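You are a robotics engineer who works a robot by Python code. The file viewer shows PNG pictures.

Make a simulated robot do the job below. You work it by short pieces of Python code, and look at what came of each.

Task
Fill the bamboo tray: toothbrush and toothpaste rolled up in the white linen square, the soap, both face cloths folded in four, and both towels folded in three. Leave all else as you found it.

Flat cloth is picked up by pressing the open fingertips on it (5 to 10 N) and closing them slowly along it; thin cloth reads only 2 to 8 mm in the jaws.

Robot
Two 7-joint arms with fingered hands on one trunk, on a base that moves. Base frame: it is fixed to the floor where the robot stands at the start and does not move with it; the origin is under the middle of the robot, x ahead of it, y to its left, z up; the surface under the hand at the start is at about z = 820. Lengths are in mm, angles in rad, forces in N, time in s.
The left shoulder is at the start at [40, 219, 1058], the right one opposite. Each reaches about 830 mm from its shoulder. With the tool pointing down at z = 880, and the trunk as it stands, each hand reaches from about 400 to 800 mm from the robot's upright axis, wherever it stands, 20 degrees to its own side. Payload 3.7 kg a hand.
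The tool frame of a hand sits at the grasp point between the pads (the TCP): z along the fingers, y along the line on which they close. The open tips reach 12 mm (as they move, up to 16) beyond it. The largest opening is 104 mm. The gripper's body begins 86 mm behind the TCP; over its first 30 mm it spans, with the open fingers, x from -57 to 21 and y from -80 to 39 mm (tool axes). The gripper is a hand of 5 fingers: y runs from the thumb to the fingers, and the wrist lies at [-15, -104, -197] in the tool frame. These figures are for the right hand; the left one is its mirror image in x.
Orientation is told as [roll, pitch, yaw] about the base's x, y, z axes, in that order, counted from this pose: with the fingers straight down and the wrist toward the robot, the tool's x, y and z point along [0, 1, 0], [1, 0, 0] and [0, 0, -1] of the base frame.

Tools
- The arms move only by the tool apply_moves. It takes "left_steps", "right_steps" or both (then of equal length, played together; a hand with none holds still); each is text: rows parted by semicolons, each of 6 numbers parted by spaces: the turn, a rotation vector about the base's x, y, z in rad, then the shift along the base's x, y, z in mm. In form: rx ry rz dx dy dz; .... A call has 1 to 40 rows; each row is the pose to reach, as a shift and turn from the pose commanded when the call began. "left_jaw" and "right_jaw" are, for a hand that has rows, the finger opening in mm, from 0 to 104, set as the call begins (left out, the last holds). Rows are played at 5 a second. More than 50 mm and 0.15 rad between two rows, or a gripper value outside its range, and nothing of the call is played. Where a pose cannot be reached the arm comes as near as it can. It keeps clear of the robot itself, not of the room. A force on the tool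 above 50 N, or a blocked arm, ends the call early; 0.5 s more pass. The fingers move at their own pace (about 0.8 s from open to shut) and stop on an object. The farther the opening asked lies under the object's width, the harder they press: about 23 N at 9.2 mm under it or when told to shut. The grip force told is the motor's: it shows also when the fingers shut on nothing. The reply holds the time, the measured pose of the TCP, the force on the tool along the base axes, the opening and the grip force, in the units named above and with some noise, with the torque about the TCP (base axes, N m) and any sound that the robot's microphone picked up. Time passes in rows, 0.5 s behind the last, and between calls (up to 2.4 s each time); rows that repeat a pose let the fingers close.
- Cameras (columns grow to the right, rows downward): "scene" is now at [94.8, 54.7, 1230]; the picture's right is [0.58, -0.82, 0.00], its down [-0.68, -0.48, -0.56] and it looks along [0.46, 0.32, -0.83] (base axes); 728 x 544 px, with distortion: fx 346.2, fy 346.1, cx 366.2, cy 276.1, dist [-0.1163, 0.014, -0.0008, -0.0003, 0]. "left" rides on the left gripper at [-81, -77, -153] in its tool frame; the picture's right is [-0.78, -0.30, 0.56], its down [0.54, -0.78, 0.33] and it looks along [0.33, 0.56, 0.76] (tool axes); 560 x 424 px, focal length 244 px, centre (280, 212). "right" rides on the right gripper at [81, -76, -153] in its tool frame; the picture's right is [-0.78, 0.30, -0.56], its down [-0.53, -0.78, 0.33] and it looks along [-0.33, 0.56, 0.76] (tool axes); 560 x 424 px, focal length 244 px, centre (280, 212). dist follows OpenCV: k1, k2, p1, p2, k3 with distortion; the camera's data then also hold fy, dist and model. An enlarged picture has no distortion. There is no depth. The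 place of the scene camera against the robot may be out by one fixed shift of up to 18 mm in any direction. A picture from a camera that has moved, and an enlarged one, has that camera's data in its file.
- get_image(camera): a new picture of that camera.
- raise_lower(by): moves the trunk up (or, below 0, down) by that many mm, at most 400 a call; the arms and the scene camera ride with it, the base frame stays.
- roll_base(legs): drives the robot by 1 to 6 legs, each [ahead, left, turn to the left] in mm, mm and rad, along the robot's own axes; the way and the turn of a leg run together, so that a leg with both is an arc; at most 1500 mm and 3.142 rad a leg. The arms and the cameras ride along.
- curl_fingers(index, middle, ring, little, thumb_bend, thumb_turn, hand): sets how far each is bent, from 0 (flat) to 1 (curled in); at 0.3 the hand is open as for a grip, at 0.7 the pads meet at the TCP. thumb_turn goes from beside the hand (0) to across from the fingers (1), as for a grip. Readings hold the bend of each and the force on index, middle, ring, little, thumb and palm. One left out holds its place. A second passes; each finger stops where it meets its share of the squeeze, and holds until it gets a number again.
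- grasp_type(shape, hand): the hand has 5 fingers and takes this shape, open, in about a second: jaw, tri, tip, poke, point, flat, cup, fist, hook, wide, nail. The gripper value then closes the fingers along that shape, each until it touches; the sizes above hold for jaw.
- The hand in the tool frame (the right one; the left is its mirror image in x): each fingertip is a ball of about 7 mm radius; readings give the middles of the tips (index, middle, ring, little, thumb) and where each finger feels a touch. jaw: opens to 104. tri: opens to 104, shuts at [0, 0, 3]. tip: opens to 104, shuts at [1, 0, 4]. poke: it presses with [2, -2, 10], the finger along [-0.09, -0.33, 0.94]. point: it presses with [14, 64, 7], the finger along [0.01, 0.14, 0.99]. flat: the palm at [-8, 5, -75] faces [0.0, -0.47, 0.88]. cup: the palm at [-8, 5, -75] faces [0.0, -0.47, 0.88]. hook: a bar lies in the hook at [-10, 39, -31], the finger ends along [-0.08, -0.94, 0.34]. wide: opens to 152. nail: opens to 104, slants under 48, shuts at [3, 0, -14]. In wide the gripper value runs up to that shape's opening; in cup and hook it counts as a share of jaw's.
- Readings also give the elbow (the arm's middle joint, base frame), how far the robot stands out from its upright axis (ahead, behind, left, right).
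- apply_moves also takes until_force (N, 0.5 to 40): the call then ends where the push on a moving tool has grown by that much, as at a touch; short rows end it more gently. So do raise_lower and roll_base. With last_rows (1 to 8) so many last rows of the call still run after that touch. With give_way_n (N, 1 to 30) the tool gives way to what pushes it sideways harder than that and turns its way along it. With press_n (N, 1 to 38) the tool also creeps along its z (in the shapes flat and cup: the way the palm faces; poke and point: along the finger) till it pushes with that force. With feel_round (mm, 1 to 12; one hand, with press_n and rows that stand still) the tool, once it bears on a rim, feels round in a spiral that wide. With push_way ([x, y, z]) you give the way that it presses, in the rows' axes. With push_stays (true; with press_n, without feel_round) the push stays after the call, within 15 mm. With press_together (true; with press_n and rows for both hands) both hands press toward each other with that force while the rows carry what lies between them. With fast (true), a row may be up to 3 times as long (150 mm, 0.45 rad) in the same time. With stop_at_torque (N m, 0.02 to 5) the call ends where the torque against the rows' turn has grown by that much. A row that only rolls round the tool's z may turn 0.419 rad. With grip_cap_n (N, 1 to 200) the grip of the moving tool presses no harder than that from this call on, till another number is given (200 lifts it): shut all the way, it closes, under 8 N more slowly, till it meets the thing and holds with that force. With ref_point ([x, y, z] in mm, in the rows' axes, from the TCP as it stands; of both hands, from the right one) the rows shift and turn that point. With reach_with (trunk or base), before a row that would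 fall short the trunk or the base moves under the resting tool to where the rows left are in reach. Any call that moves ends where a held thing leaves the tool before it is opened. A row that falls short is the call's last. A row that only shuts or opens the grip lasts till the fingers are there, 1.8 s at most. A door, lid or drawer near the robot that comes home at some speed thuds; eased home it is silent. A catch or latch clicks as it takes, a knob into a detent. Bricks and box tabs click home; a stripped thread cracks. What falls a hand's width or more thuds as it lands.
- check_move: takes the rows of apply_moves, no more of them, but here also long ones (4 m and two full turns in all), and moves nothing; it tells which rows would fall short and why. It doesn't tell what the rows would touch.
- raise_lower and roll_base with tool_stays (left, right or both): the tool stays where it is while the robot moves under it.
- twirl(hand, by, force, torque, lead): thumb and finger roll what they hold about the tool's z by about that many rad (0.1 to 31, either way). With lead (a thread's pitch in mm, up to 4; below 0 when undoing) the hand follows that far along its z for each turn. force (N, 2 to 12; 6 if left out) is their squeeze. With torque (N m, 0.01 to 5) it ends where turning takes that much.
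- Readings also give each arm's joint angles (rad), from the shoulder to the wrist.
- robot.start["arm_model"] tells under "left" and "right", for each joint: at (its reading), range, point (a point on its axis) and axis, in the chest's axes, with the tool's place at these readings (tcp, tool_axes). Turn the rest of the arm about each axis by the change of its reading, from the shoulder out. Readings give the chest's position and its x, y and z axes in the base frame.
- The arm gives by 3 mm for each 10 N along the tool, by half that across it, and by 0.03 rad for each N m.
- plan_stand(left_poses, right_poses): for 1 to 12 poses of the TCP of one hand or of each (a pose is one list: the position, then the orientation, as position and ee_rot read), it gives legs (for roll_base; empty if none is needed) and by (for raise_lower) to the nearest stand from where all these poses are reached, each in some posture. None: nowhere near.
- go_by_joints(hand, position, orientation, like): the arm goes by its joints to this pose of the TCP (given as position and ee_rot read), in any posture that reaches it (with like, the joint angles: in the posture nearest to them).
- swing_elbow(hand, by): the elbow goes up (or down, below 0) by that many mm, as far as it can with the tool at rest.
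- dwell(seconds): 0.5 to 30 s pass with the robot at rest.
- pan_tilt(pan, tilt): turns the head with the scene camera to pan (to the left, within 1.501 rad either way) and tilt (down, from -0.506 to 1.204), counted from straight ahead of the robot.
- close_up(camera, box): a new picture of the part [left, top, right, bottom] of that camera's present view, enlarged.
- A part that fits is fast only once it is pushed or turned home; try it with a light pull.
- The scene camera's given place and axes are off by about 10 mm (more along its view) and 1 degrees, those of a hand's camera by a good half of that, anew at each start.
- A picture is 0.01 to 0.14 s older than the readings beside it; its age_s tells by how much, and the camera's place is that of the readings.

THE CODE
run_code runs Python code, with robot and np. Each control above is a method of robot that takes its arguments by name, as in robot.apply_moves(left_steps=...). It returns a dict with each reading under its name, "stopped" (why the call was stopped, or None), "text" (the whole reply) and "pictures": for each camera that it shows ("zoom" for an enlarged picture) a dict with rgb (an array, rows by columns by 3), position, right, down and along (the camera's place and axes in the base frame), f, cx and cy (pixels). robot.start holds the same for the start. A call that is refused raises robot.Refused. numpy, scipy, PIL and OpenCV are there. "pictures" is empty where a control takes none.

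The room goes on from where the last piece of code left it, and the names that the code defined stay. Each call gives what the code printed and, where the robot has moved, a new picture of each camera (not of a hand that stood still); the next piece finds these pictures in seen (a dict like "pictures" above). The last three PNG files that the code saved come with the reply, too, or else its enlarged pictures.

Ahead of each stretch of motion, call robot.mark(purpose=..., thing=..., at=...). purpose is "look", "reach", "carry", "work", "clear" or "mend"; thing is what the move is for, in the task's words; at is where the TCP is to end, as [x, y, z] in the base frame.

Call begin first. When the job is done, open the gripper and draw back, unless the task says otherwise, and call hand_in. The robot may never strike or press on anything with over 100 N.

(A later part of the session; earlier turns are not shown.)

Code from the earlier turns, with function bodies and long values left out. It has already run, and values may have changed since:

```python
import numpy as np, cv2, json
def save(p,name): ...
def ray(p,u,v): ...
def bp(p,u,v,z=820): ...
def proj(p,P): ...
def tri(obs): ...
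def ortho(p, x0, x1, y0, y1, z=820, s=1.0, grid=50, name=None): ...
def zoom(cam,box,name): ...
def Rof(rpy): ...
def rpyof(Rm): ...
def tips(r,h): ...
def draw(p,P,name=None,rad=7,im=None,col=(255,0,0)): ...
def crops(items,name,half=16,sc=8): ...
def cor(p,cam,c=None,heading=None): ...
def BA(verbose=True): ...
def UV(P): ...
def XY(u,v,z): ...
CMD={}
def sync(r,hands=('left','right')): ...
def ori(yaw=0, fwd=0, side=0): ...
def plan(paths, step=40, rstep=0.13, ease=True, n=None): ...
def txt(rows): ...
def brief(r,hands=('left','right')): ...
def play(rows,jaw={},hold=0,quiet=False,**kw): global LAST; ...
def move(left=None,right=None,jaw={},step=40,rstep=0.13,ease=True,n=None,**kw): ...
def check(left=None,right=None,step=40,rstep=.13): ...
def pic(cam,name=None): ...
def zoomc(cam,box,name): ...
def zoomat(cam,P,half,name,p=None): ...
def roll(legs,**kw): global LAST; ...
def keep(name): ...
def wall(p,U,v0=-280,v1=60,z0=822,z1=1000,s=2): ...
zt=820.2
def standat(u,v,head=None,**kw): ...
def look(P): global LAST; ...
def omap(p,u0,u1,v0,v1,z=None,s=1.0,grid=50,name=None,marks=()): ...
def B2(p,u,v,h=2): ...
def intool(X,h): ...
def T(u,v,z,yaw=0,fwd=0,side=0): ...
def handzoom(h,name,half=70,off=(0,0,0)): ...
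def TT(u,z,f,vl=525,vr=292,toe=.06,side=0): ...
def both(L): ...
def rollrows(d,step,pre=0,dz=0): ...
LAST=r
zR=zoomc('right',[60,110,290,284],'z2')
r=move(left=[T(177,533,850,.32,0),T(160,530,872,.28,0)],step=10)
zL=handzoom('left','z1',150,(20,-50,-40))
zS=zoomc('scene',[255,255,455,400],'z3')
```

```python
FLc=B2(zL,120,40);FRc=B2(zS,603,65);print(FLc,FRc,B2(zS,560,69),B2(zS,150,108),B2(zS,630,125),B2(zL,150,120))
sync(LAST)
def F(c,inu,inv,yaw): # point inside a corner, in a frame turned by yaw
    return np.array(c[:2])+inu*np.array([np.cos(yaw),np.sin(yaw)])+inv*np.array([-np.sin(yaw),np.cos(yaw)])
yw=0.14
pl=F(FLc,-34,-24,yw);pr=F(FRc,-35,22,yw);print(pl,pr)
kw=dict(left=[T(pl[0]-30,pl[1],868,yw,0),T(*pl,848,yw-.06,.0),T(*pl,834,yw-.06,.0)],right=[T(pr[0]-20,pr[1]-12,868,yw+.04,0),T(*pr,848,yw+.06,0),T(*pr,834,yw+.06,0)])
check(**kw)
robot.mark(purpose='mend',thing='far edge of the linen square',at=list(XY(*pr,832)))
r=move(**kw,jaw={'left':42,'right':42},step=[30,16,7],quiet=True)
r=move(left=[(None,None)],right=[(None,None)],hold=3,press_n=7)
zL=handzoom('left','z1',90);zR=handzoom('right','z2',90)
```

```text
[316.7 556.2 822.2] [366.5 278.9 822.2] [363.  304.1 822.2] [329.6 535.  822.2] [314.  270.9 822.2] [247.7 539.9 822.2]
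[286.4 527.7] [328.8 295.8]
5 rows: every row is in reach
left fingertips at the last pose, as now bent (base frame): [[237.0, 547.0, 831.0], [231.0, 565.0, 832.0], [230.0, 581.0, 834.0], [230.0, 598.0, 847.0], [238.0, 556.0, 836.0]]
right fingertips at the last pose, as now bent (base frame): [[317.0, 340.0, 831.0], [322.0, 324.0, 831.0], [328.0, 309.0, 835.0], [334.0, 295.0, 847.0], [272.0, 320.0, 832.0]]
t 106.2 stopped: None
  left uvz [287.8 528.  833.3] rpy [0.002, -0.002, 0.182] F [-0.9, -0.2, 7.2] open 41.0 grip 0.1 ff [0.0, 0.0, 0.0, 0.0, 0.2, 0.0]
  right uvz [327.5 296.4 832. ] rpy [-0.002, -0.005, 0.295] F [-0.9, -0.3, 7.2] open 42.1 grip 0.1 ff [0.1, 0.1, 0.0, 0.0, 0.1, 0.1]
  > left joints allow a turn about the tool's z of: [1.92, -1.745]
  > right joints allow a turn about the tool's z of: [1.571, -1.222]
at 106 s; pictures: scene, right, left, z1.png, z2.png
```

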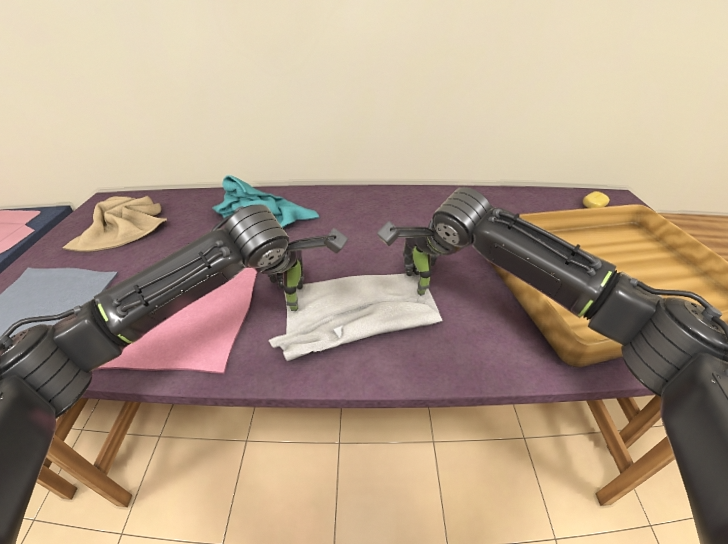

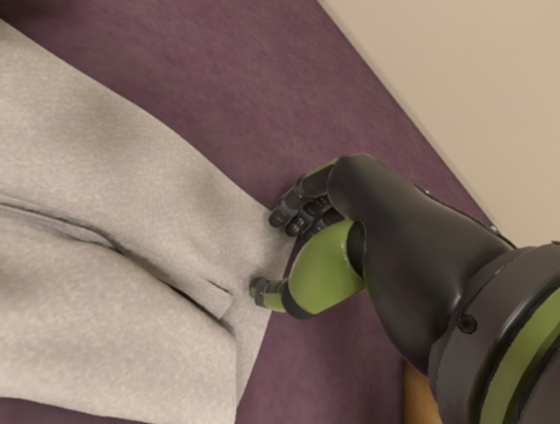

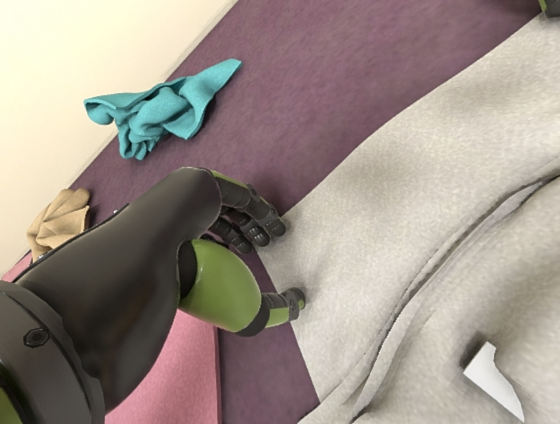

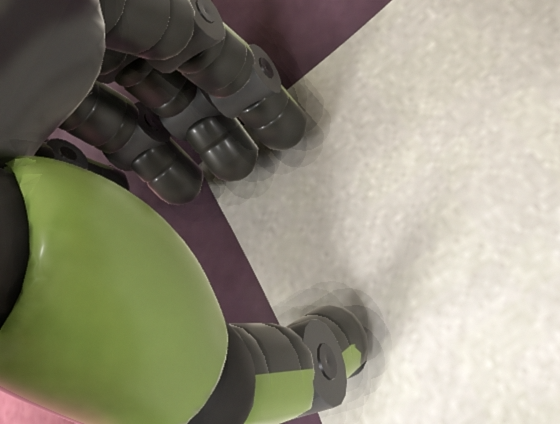

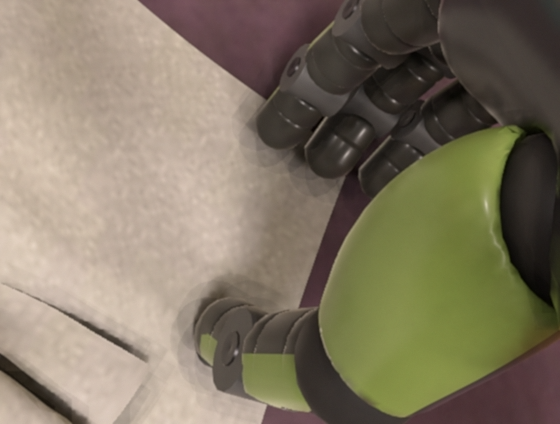

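```python
r=move(left=[(None,None)],right=[(None,None)],hold=5,press_n=7,jaw={'left':0,'right':0})
print(r['left_fingertips'],r['right_fingertips'])
r=move(left=[T(pl[0]+2,pl[1],862,yw-.06)],right=[T(pr[0]+2,pr[1],862,yw+.06)],step=10,ease=False);sync(r)
zL=handzoom('left','z1',110);zR=handzoom('right','z2',110);zS=zoomc('scene',[255,235,455,380],'z3')
```

```text
t 107.9 stopped: None
  left uvz [286.4 528.2 832.8] rpy [0.001, 0.0, 0.182] F [-2.2, -0.7, 7.6] open 0.2 grip 0.0 ff [0.0, 0.0, 0.1, 0.0, 2.4, 0.0]
  right uvz [327.2 296.8 832.8] rpy [0.0, -0.003, 0.298] F [-0.8, -0.8, 6.6] open 0.0 grip 0.0 ff [0.0, 0.0, 0.0, 0.0, 0.8, 0.1]
  > left_touch: [-, -, -, -, [-2.8, -14.7, 13.0]]
  > right_touch: [-, -, -, -, [2.5, -15.4, 13.2]]
  > left joints allow a turn about the tool's z of: [1.92, -1.745]
  > right joints allow a turn about the tool's z of: [1.571, -1.222]
[[-5.9, 3.4, 3.5], [9.5, 4.4, 3.9], [27.9, 4.2, 1.4], [42.8, 5.3, -12.0], [0.8, -10.0, 4.0]] [[4.8, 3.3, 4.1], [-10.1, 5.3, 3.2], [-27.7, 7.9, -0.2], [-42.6, 7.5, -11.4], [-0.1, -12.2, 3.5]]
t 109.2 stopped: None
  left uvz [288.4 526.7 856.5] rpy [0.003, 0.002, 0.182] F [1.1, -1.6, -0.2] open 0.2 grip 23.0 ff [0.1, 0.0, 0.0, 0.0, 0.0, 0.0]
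  right uvz [330.6 295.6 857.2] rpy [0.001, 0.006, 0.305] F [-0.8, 1.6, 0.1] open 0.0 grip 23.1 ff [0.0, 0.0, 0.0, 0.0, 0.0, 0.0]
  > left joints allow a turn about the tool's z of: [1.92, -1.745]
  > right joints allow a turn about the tool's z of: [1.396, -1.222]
at 110 s; pictures: scene, right, left, z1.png, z2.png, z3.png
```

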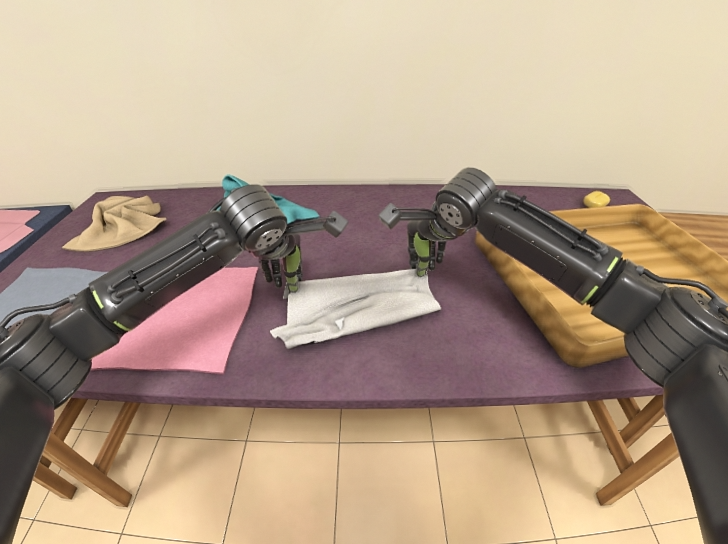

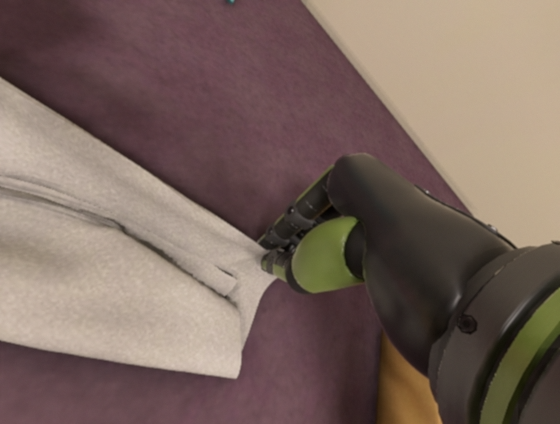

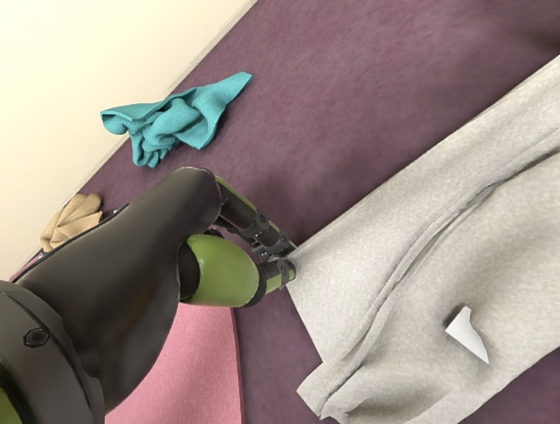

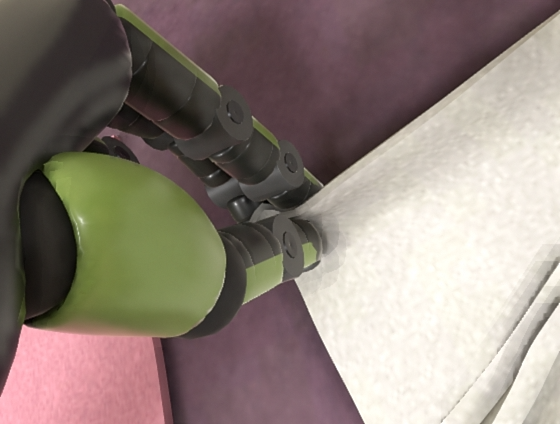

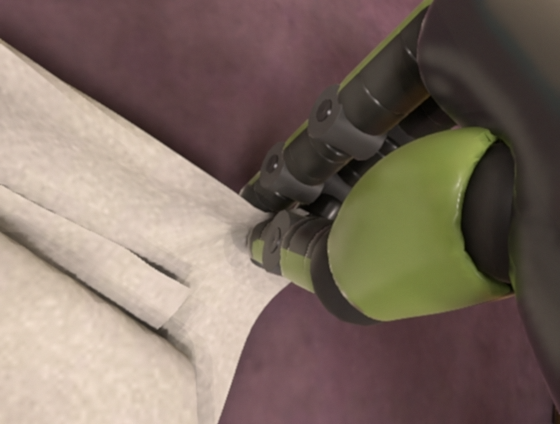

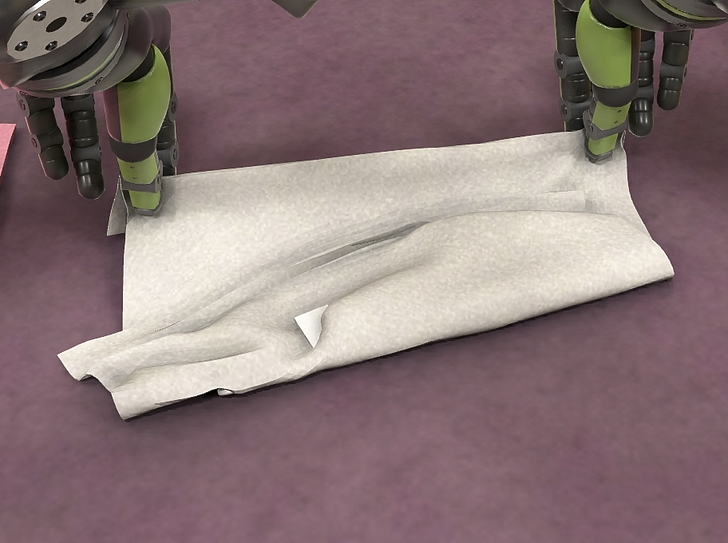

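```python
def TT(u,z,f=0,vl=524,vr=289,toe=.06,side=0,du=0): return dict(left=T(u+du,vl,z,-toe,f,-side),right=T(u-du,vr,z,toe,f,side))
kw=both([TT(350,860,du=-10),TT(392,862),TT(372,895,.05),TT(335,922,.1),TT(305,942,.12)])
check(**kw,step=16)
r=move(**kw,step=16)
zL=handzoom('left','z1',190,(-30,-90,-100));zR=handzoom('right','z2',190,(-30,90,-100));zS=zoomc('scene',[255,200,455,360],'z3')
```

```text
16 rows: every row is in reach
left fingertips at the last pose, as now bent (base frame): [[256.0, 545.0, 938.0], [253.0, 561.0, 939.0], [250.0, 581.0, 942.0], [249.0, 596.0, 955.0], [245.0, 552.0, 938.0]]
right fingertips at the last pose, as now bent (base frame): [[276.0, 325.0, 938.0], [278.0, 307.0, 938.0], [278.0, 291.0, 942.0], [282.0, 276.0, 955.0], [268.0, 315.0, 938.0]]
t 116.1 stopped: None
  left uvz [305.  525.6 942.5] rpy [-0.006, -0.119, 0.037] F [0.3, -0.4, -0.1] open 0.2 grip 23.1 ff [0.0, 0.1, 0.0, 0.0, 0.1, 0.0]
  right uvz [304.9 288.7 942.3] rpy [-0.002, -0.117, 0.158] F [-0.1, 0.7, -0.2] open 0.0 grip 22.5 ff [0.0, 0.1, 0.0, 0.1, 0.1, 0.1]
  > left joints allow a turn about the tool's z of: [1.745, -1.92]
  > right joints allow a turn about the tool's z of: [1.745, -1.745]
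at 117 s; pictures: scene, right, left, z1.png, z2.png, z3.png
```

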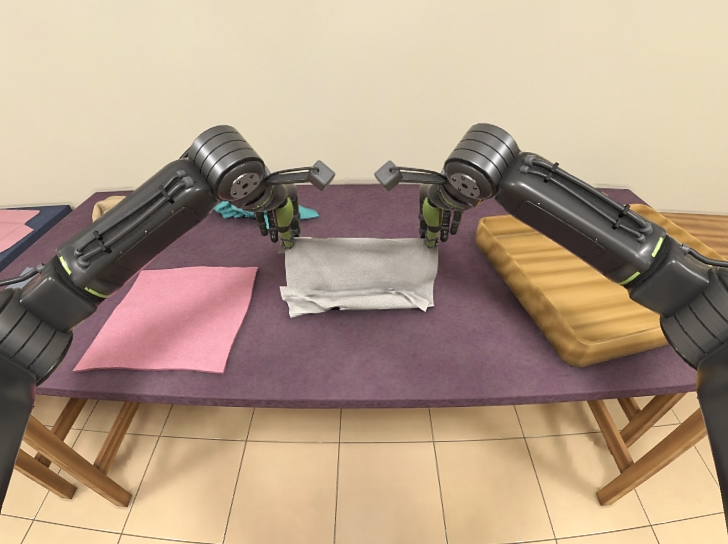

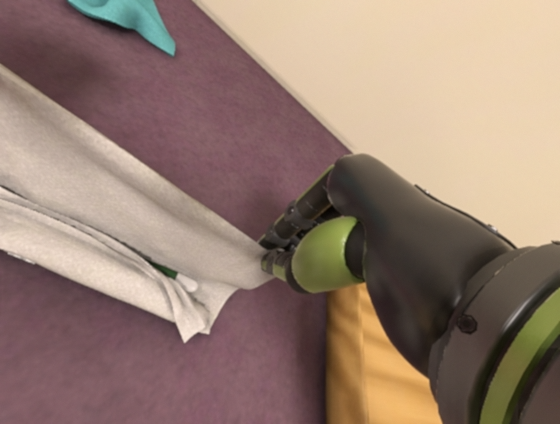

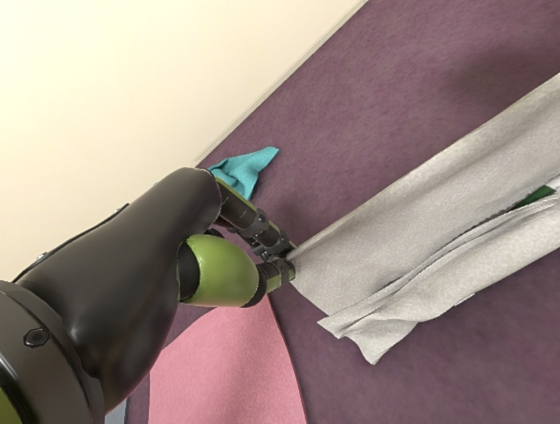

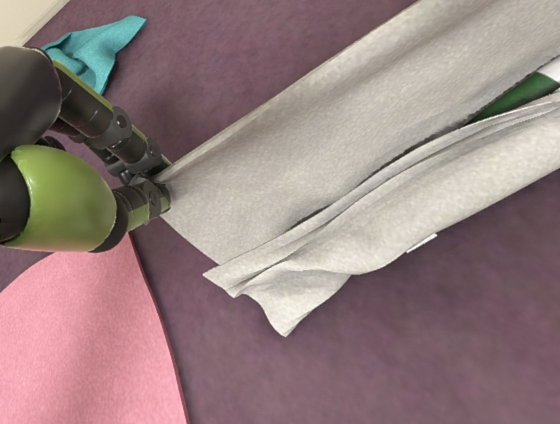

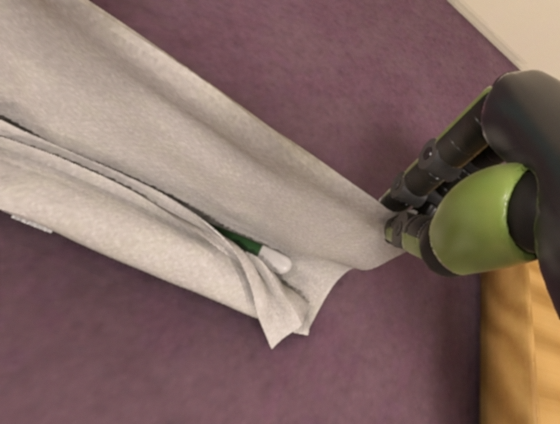

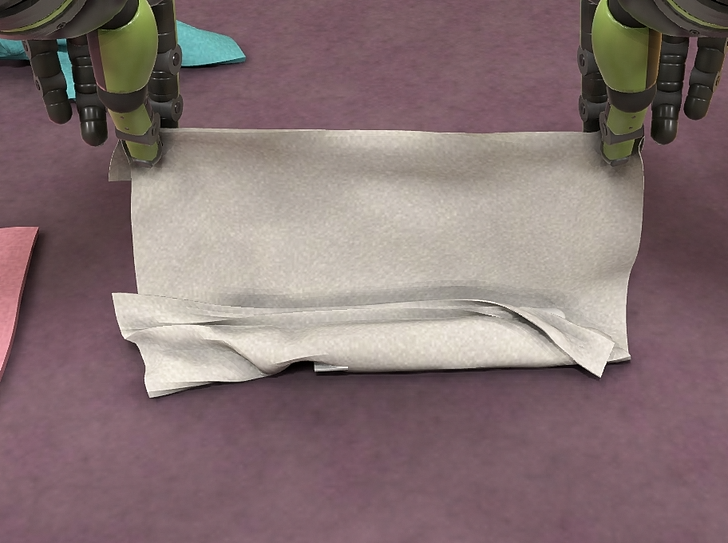

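```python
print(UV(tri([(zR,290,268),(cor(seen['left'],'left'),559,183)])[0]),B2(zR,290,268,8),B2(zS,430,369,3),B2(zS,150,396,3))
r=move(**both([TT(285,965,.12),TT(262,988,.12)]),step=9)
zL=handzoom('left','z1',190,(-10,-90,-140));zR=handzoom('right','z2',190,(-10,90,-140));zS=zoomc('scene',[255,210,455,370],'z3')
```

```text
[315.7 287.3 759.8] [292.4 302.4 828.2] [255.6 379.2 823.2] [236.2 527.2 823.2]
t 120.3 stopped: None
  left uvz [262.  524.2 989. ] rpy [-0.006, -0.12, 0.039] F [0.5, -2.4, 0.8] open 0.2 grip 22.9 ff [0.0, 0.0, 0.0, 0.1, 0.0, 0.0]
  right uvz [261.6 288.9 987.6] rpy [-0.002, -0.118, 0.16] F [-0.2, 2.3, 0.0] open 0.0 grip 23.3 ff [0.0, 0.0, 0.0, 0.0, 0.0, 0.0]
  > left joints allow a turn about the tool's z of: [2.094, -2.094]
  > right joints allow a turn about the tool's z of: [2.094, -2.094]
at 120 s; pictures: scene, right, left, z1.png, z2.png, z3.png
```

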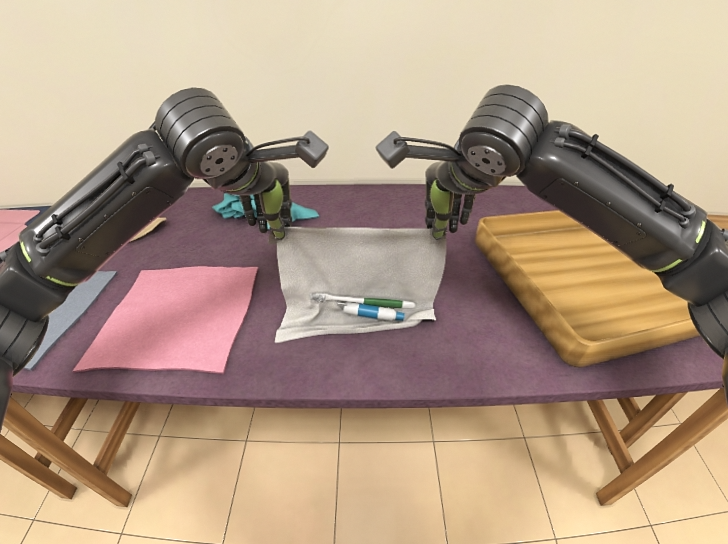

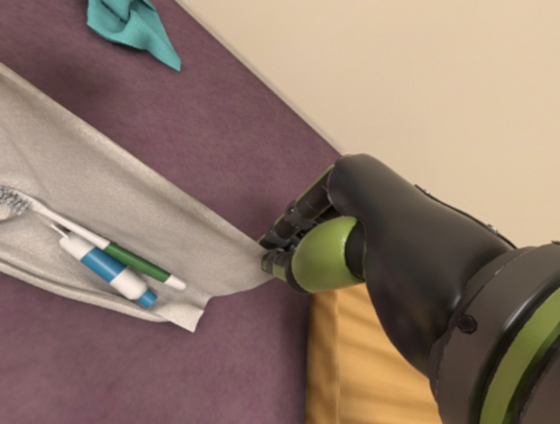

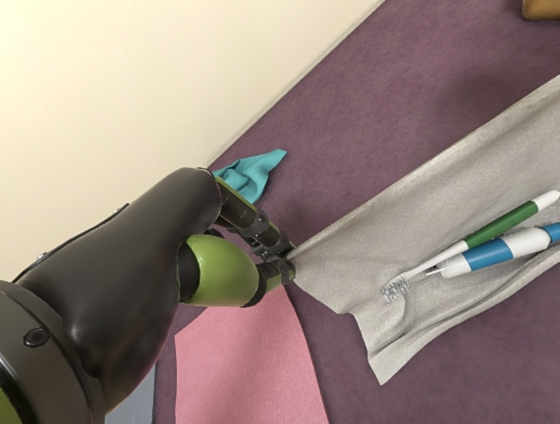

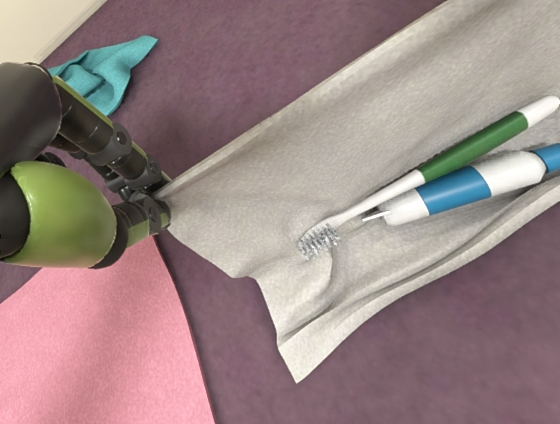

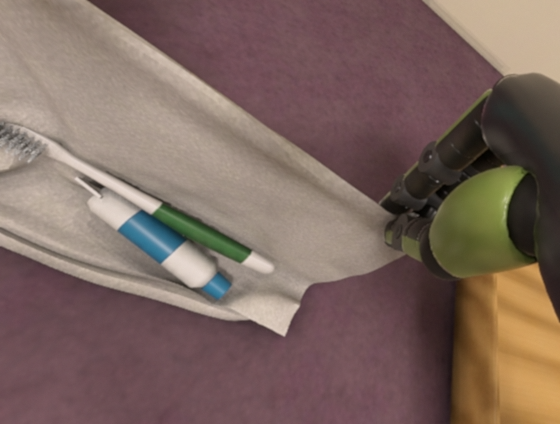

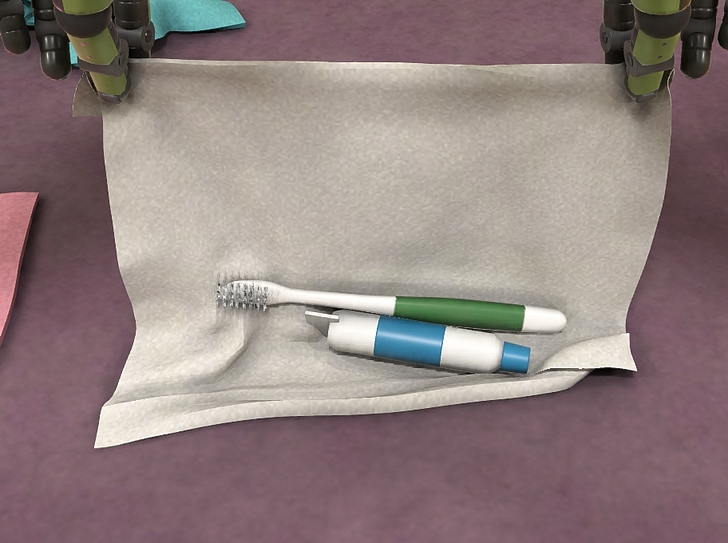

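```python
kw=both([TT(320,975,.2,523.5,289.5),TT(385,925,.3,523.5,289.5),TT(430,868,.4,523.5,289.5),TT(462,850,.45,523.5,289.5)])
check(**kw,step=22)
r=move(**kw,step=22)
zS=zoomc('scene',[260,215,460,365],'z3');zL=handzoom('left','z1',110);zR=handzoom('right','z2',110)
```

```text
13 rows: every row is in reach
left fingertips at the last pose, as now bent (base frame): [[412.0, 560.0, 849.0], [412.0, 575.0, 848.0], [407.0, 596.0, 850.0], [402.0, 611.0, 862.0], [403.0, 568.0, 844.0]]
right fingertips at the last pose, as now bent (base frame): [[433.0, 341.0, 847.0], [435.0, 324.0, 847.0], [435.0, 307.0, 849.0], [434.0, 292.0, 862.0], [426.0, 331.0, 844.0]]
t 123.7 stopped: None
  left uvz [462.4 525.  851.8] rpy [-0.004, -0.449, 0.031] F [-1.1, -1.2, 0.8] open 0.2 grip 22.7 ff [0.1, 0.1, 0.0, 0.1, 0.1, 0.0]
  right uvz [462.5 288.9 849. ] rpy [-0.002, -0.452, 0.159] F [-1.0, 0.9, 0.0] open 0.0 grip 22.8 ff [0.0, 0.0, 0.1, 0.1, 0.1, 0.0]
  > left joints allow a turn about the tool's z of: [0.349, -0.873]
  > right joints allow a turn about the tool's z of: [0.873, -0.349]
at 125 s; pictures: scene, right, left, z3.png, z1.png, z2.png
```

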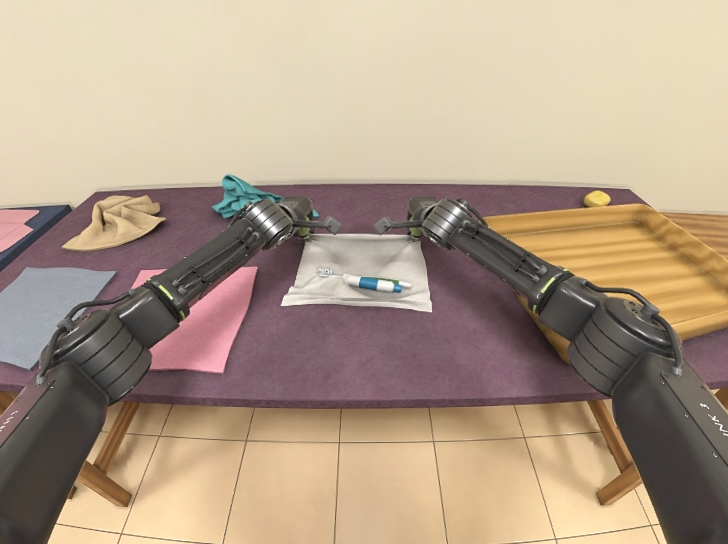

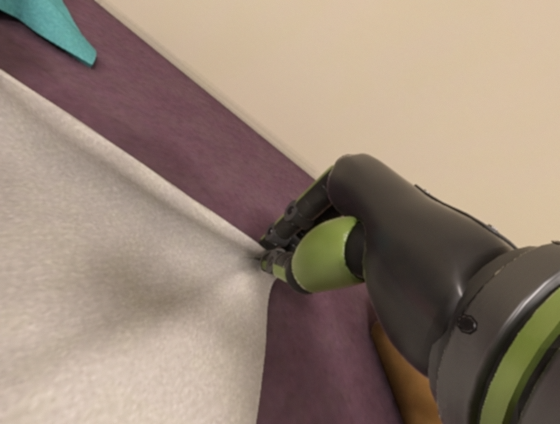

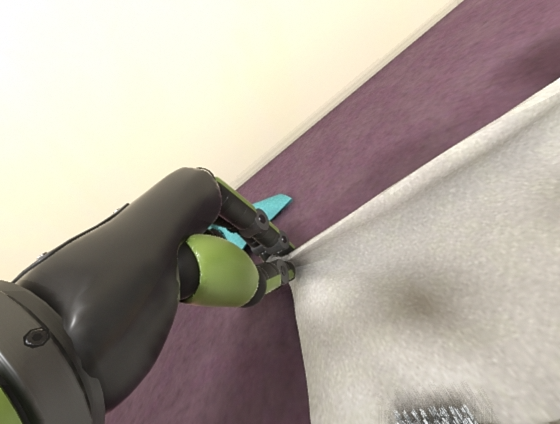

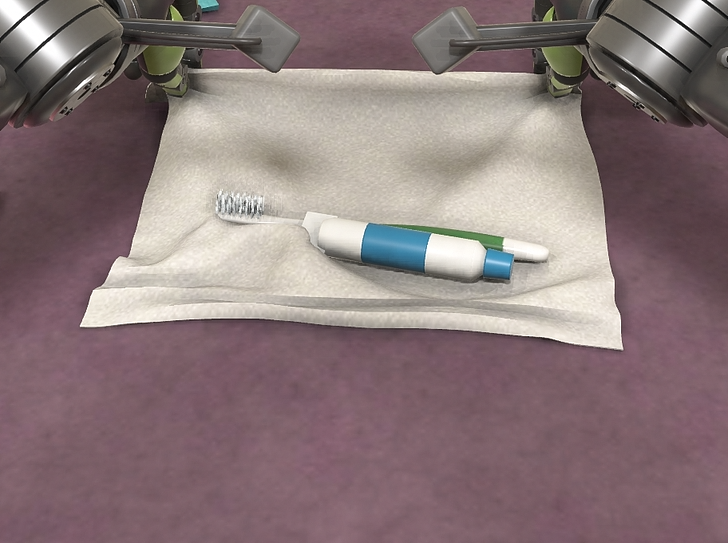

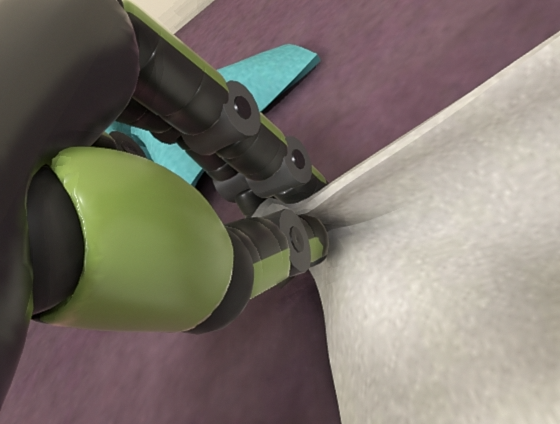

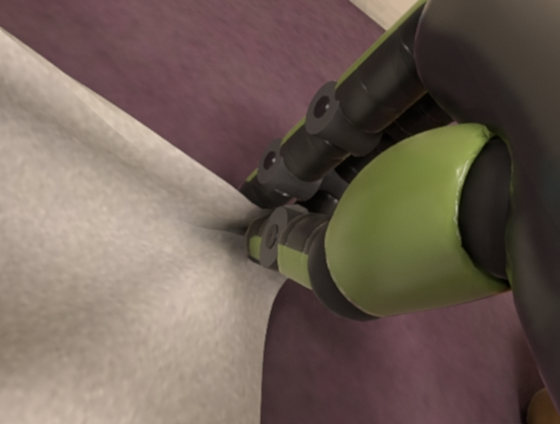

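```python
zS=zoomc('scene',[270,240,445,330],'z3')
omap(zS,220,440,250,570,z=zt+3,s=3,grid=20,name='o1')
for n,uv,h in [('NL',(0,0),2)]: pass
```

```text
at 125 s; pictures: z3.png, o1.png
```

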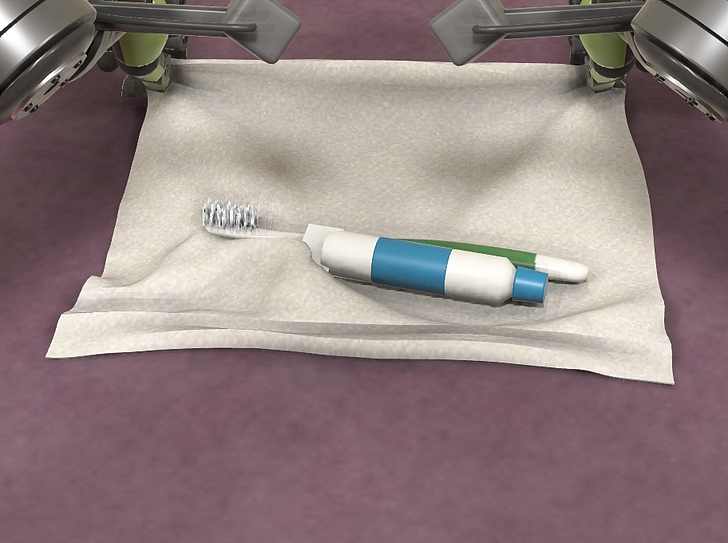

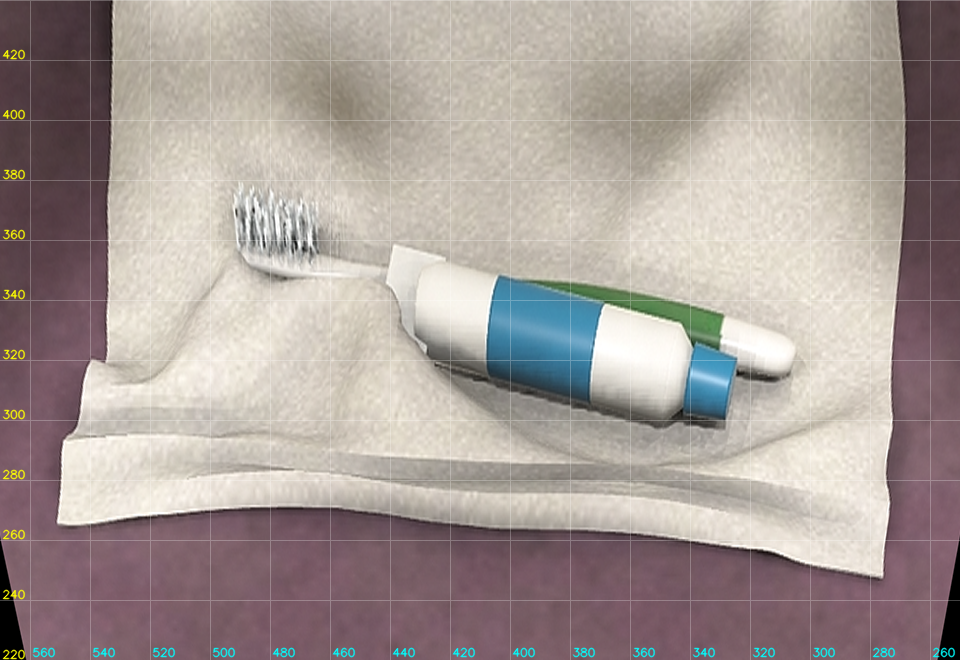

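```python
r=move(**both([TT(462,851,.45,523.5,289.5)]),jaw={'left':22,'right':22},n=1,hold=1,quiet=True)
r=move(left=[T(452,524,872,-.06,.42),T(380,526,880,-.12,.2),T(305,526,865,-.15,.02)],right=[T(452,289,872,.06,.42),T(370,291,880,.03,.2),T(283,293,865,0,.02)],jaw={'left':38,'right':33},step=[16,35,30])
zS=zoomc('scene',[260,215,460,365],'z3');zL=handzoom('left','z1',130,(0,0,-40));zR=handzoom('right','z2',130,(0,0,-40))
```

```text
t 128.4 stopped: None
  left uvz [305.  526.6 866.2] rpy [-0.002, -0.021, -0.057] F [-0.2, 0.1, -0.4] open 36.2 grip 0.0 ff [0.0, 0.0, 0.0, 0.0, 0.0, 0.0]
  right uvz [284.7 291.3 865.5] rpy [-0.002, -0.023, 0.104] F [-0.1, 0.1, 0.4] open 32.9 grip 0.0 ff [0.0, 0.0, 0.1, 0.0, 0.0, 0.0]
  > left joints allow a turn about the tool's z of: [1.571, -1.745]
  > right joints allow a turn about the tool's z of: [1.745, -1.92]
at 128 s; pictures: scene, right, left, z3.png, z1.png, z2.png
```

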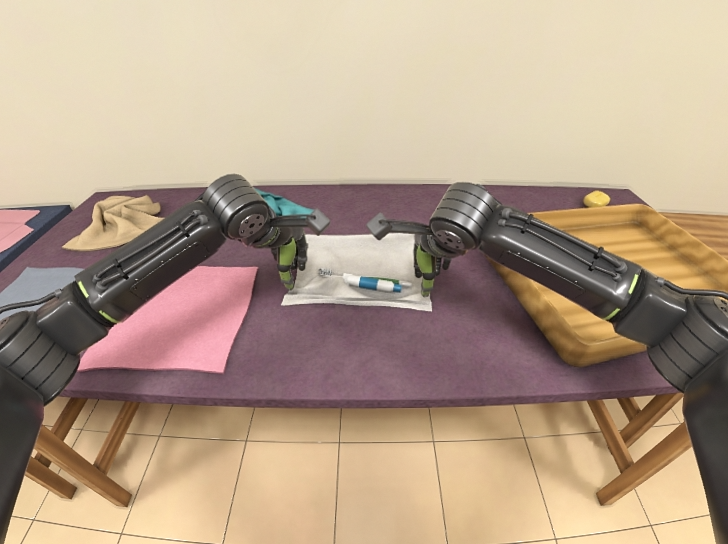

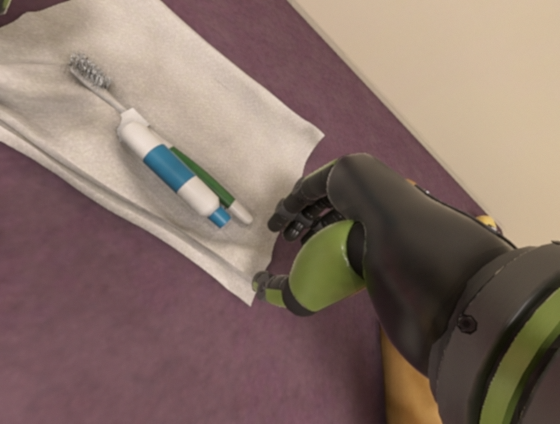

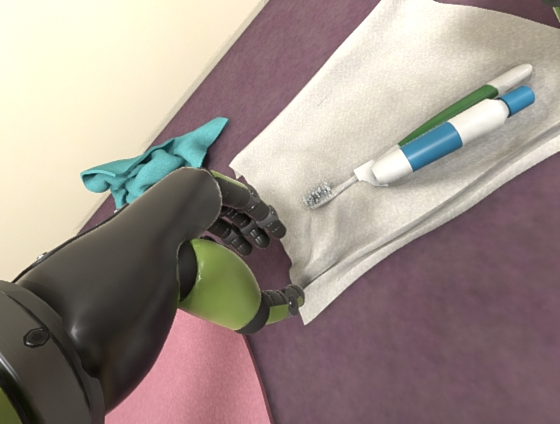

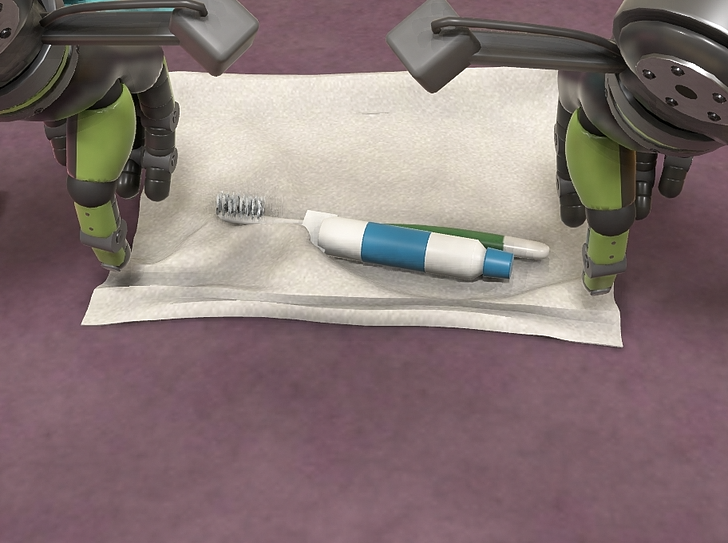

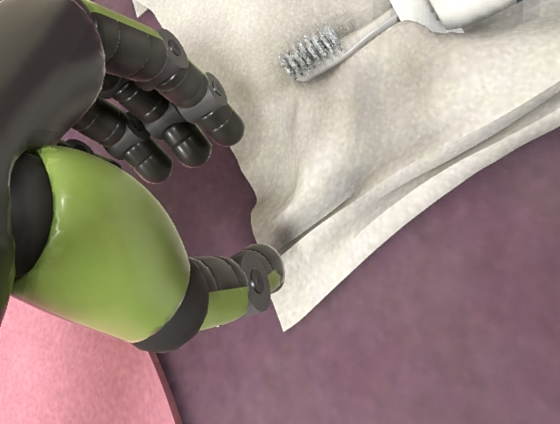

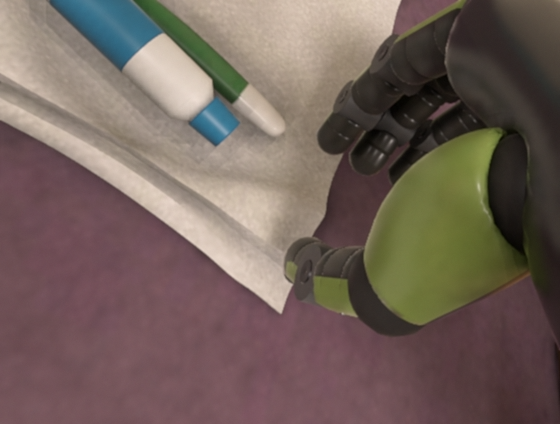

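```python
print(B2(zL,283,332),B2(zL,330,290),B2(zL,255,200,6),B2(zL,240,160,3),B2(zR,281,314),B2(zR,240,278),B2(zR,330,190),B2(zR,281,131,7))
def pinch(left=None,right=None,force=7,jaw={},via=None,step=[14,7]):
    # left/right: (u,v,z,yaw,fwd): go down, press, close
    kw={}
    for h,a in(('left',left),('right',right)):
        if a: u,v,z,y,f=a;kw[h]=[T(u,v,z+14,y,f),T(u,v,z,y,f)]
    r=move(**kw,jaw=jaw,step=step,quiet=True)
    still={h:[(None,None)] for h in kw}
    r=move(**still,hold=2,press_n=force,quiet=True)
    print({h:(UV(np.array(r[h+'_position'])),r[h+'_ft_force'][2]) for h in kw})
    r=move(**still,hold=5,press_n=force,jaw={h:0 for h in kw})
    for h in kw:
        print(r[h+'_fingertips'][0],r[h+'_fingertips'][1],r[h+'_fingertips'][4])
        CMD[h]=(CMD[h][0]+CMD[h][1][:,2]*3.0,CMD[h][1])
    return r
robot.mark(purpose='work',thing='roll the linen square round toothbrush and toothpaste',at=list(XY(280,294,833)))
r=pinch(left=(300,526,833.5,-.15,.0),right=(280,294,833.5,0,.0))
r=move(left=[T(301,526,858,-.15,-.05)],right=[T(282,294,858,0,-.05)],step=10,ease=False);sync(r)
zS=zoomc('scene',[260,215,460,365],'z3');zL=handzoom('left','z1',130);zR=handzoom('right','z2',130)
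```

```text
[268.5 551.7 822.2] [270.8 526.7 822.2] [317.5 534.6 826.2] [339.7 533.  823.2] [249.9 275.1 822.2] [255.3 296.4 822.2] [307.7 271.9 822.2] [317.4 306.  827.2]
{'left': (array([300.3, 526.4, 832.5]), 5.2), 'right': (array([281.4, 293.2, 832.1]), 7.4)}
t 132.6 stopped: None
  left uvz [300.5 524.6 832.2] rpy [-0.006, -0.012, -0.059] F [1.6, 0.1, 7.2] open 10.9 grip 7.7 ff [0.0, 0.0, 0.0, 0.0, 0.0, 0.1]
  right uvz [280.6 293.6 833.3] rpy [0.003, -0.002, 0.103] F [-1.7, -0.1, 6.7] open 0.0 grip 4.5 ff [0.0, 0.1, 0.0, 0.0, 3.1, 0.0]
  > right_touch: [-, -, -, -, [3.2, -15.5, 13.2]]
  > left joints allow a turn about the tool's z of: [1.571, -1.745]
  > right joints allow a turn about the tool's z of: [1.745, -1.92]
[-6.1, 3.0, 4.3] [12.0, 2.1, 4.1] [-0.6, -25.5, 1.5]
[5.7, 2.3, 3.8] [-11.2, 3.5, 5.0] [-1.6, -9.8, 4.0]
t 133.8 stopped: None
  left uvz [301.5 527.6 856.7] rpy [-0.004, 0.056, -0.052] F [0.3, -0.4, -0.1] open 0.2 grip 23.0 ff [0.0, 0.0, 0.0, 0.0, 0.1, 0.1]
  right uvz [283.5 294.1 856.1] rpy [-0.002, 0.052, 0.103] F [0.6, 0.2, -0.4] open 0.0 grip 23.0 ff [0.1, 0.0, 0.1, 0.0, 0.0, 0.0]
  > left joints allow a turn about the tool's z of: [1.396, -1.745]
  > right joints allow a turn about the tool's z of: [1.571, -1.745]
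at 134 s; pictures: scene, right, left, z3.png, z1.png, z2.png
```

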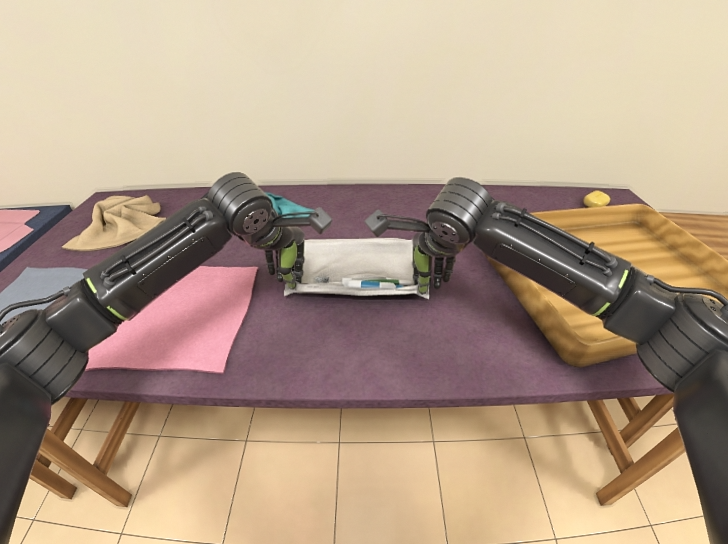

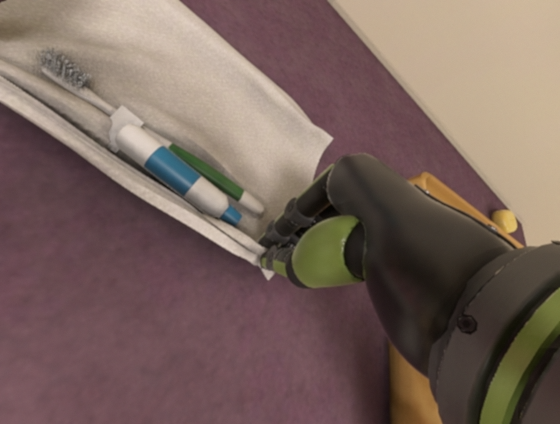

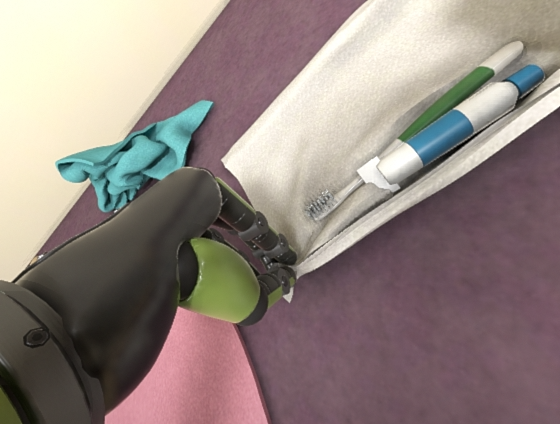

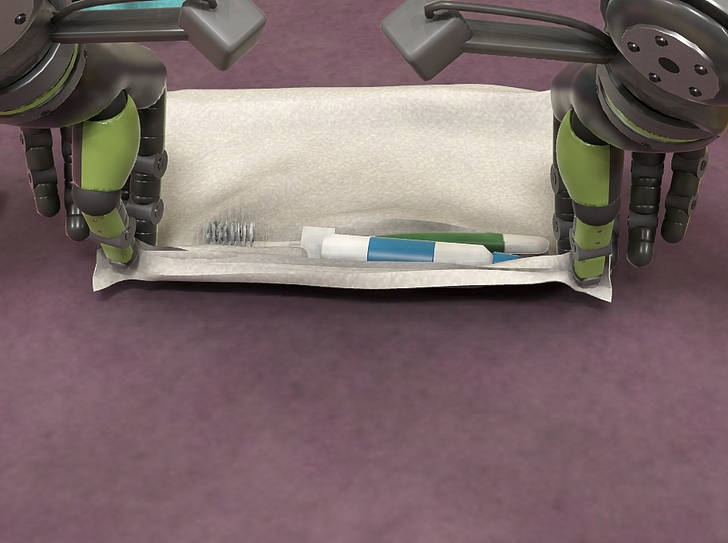

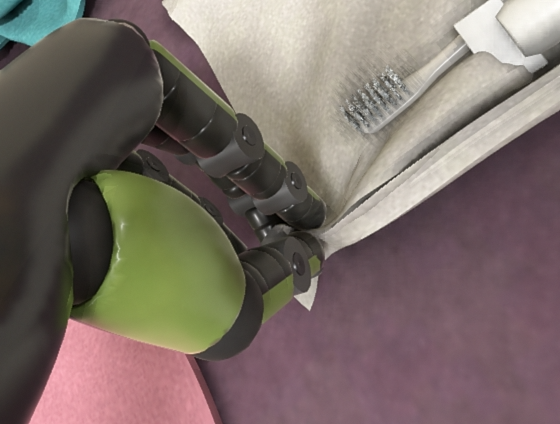

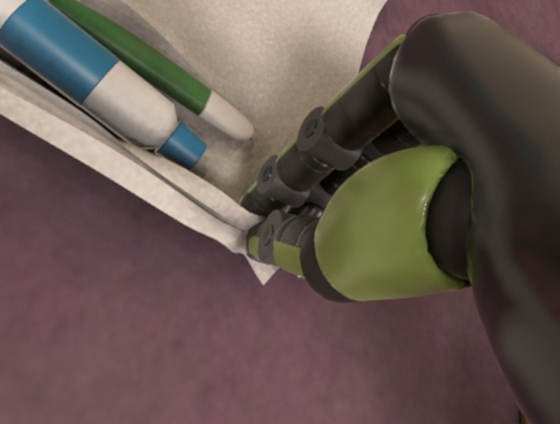

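```python
r=move(left=[T(312,526,876,-.12,-.15),T(332,526,882,-.1,-.25)],right=[T(296,293,876,.02,-.15),T(324,292.5,882,.04,-.25)],step=10)
zS=zoomc('scene',[260,215,460,365],'z3');zL=handzoom('left','z1',170,(0,-90,-45));zR=handzoom('right','z2',170,(0,90,-45))
```

```text
t 135.7 stopped: None
  left uvz [331.5 525.8 881.2] rpy [0.003, 0.251, 0.005] F [-0.2, -0.7, -0.5] open 0.2 grip 23.1 ff [0.0, 0.1, 0.0, 0.0, 0.0, 0.0]
  right uvz [322.6 292.5 880.9] rpy [-0.004, 0.246, 0.136] F [0.3, 0.5, -0.8] open 0.0 grip 22.7 ff [0.0, 0.0, 0.1, 0.0, 0.0, 0.1]
  > left joints allow a turn about the tool's z of: [0.873, -1.047]
  > right joints allow a turn about the tool's z of: [0.873, -0.873]
at 136 s; pictures: scene, right, left, z3.png, z1.png, z2.png
```

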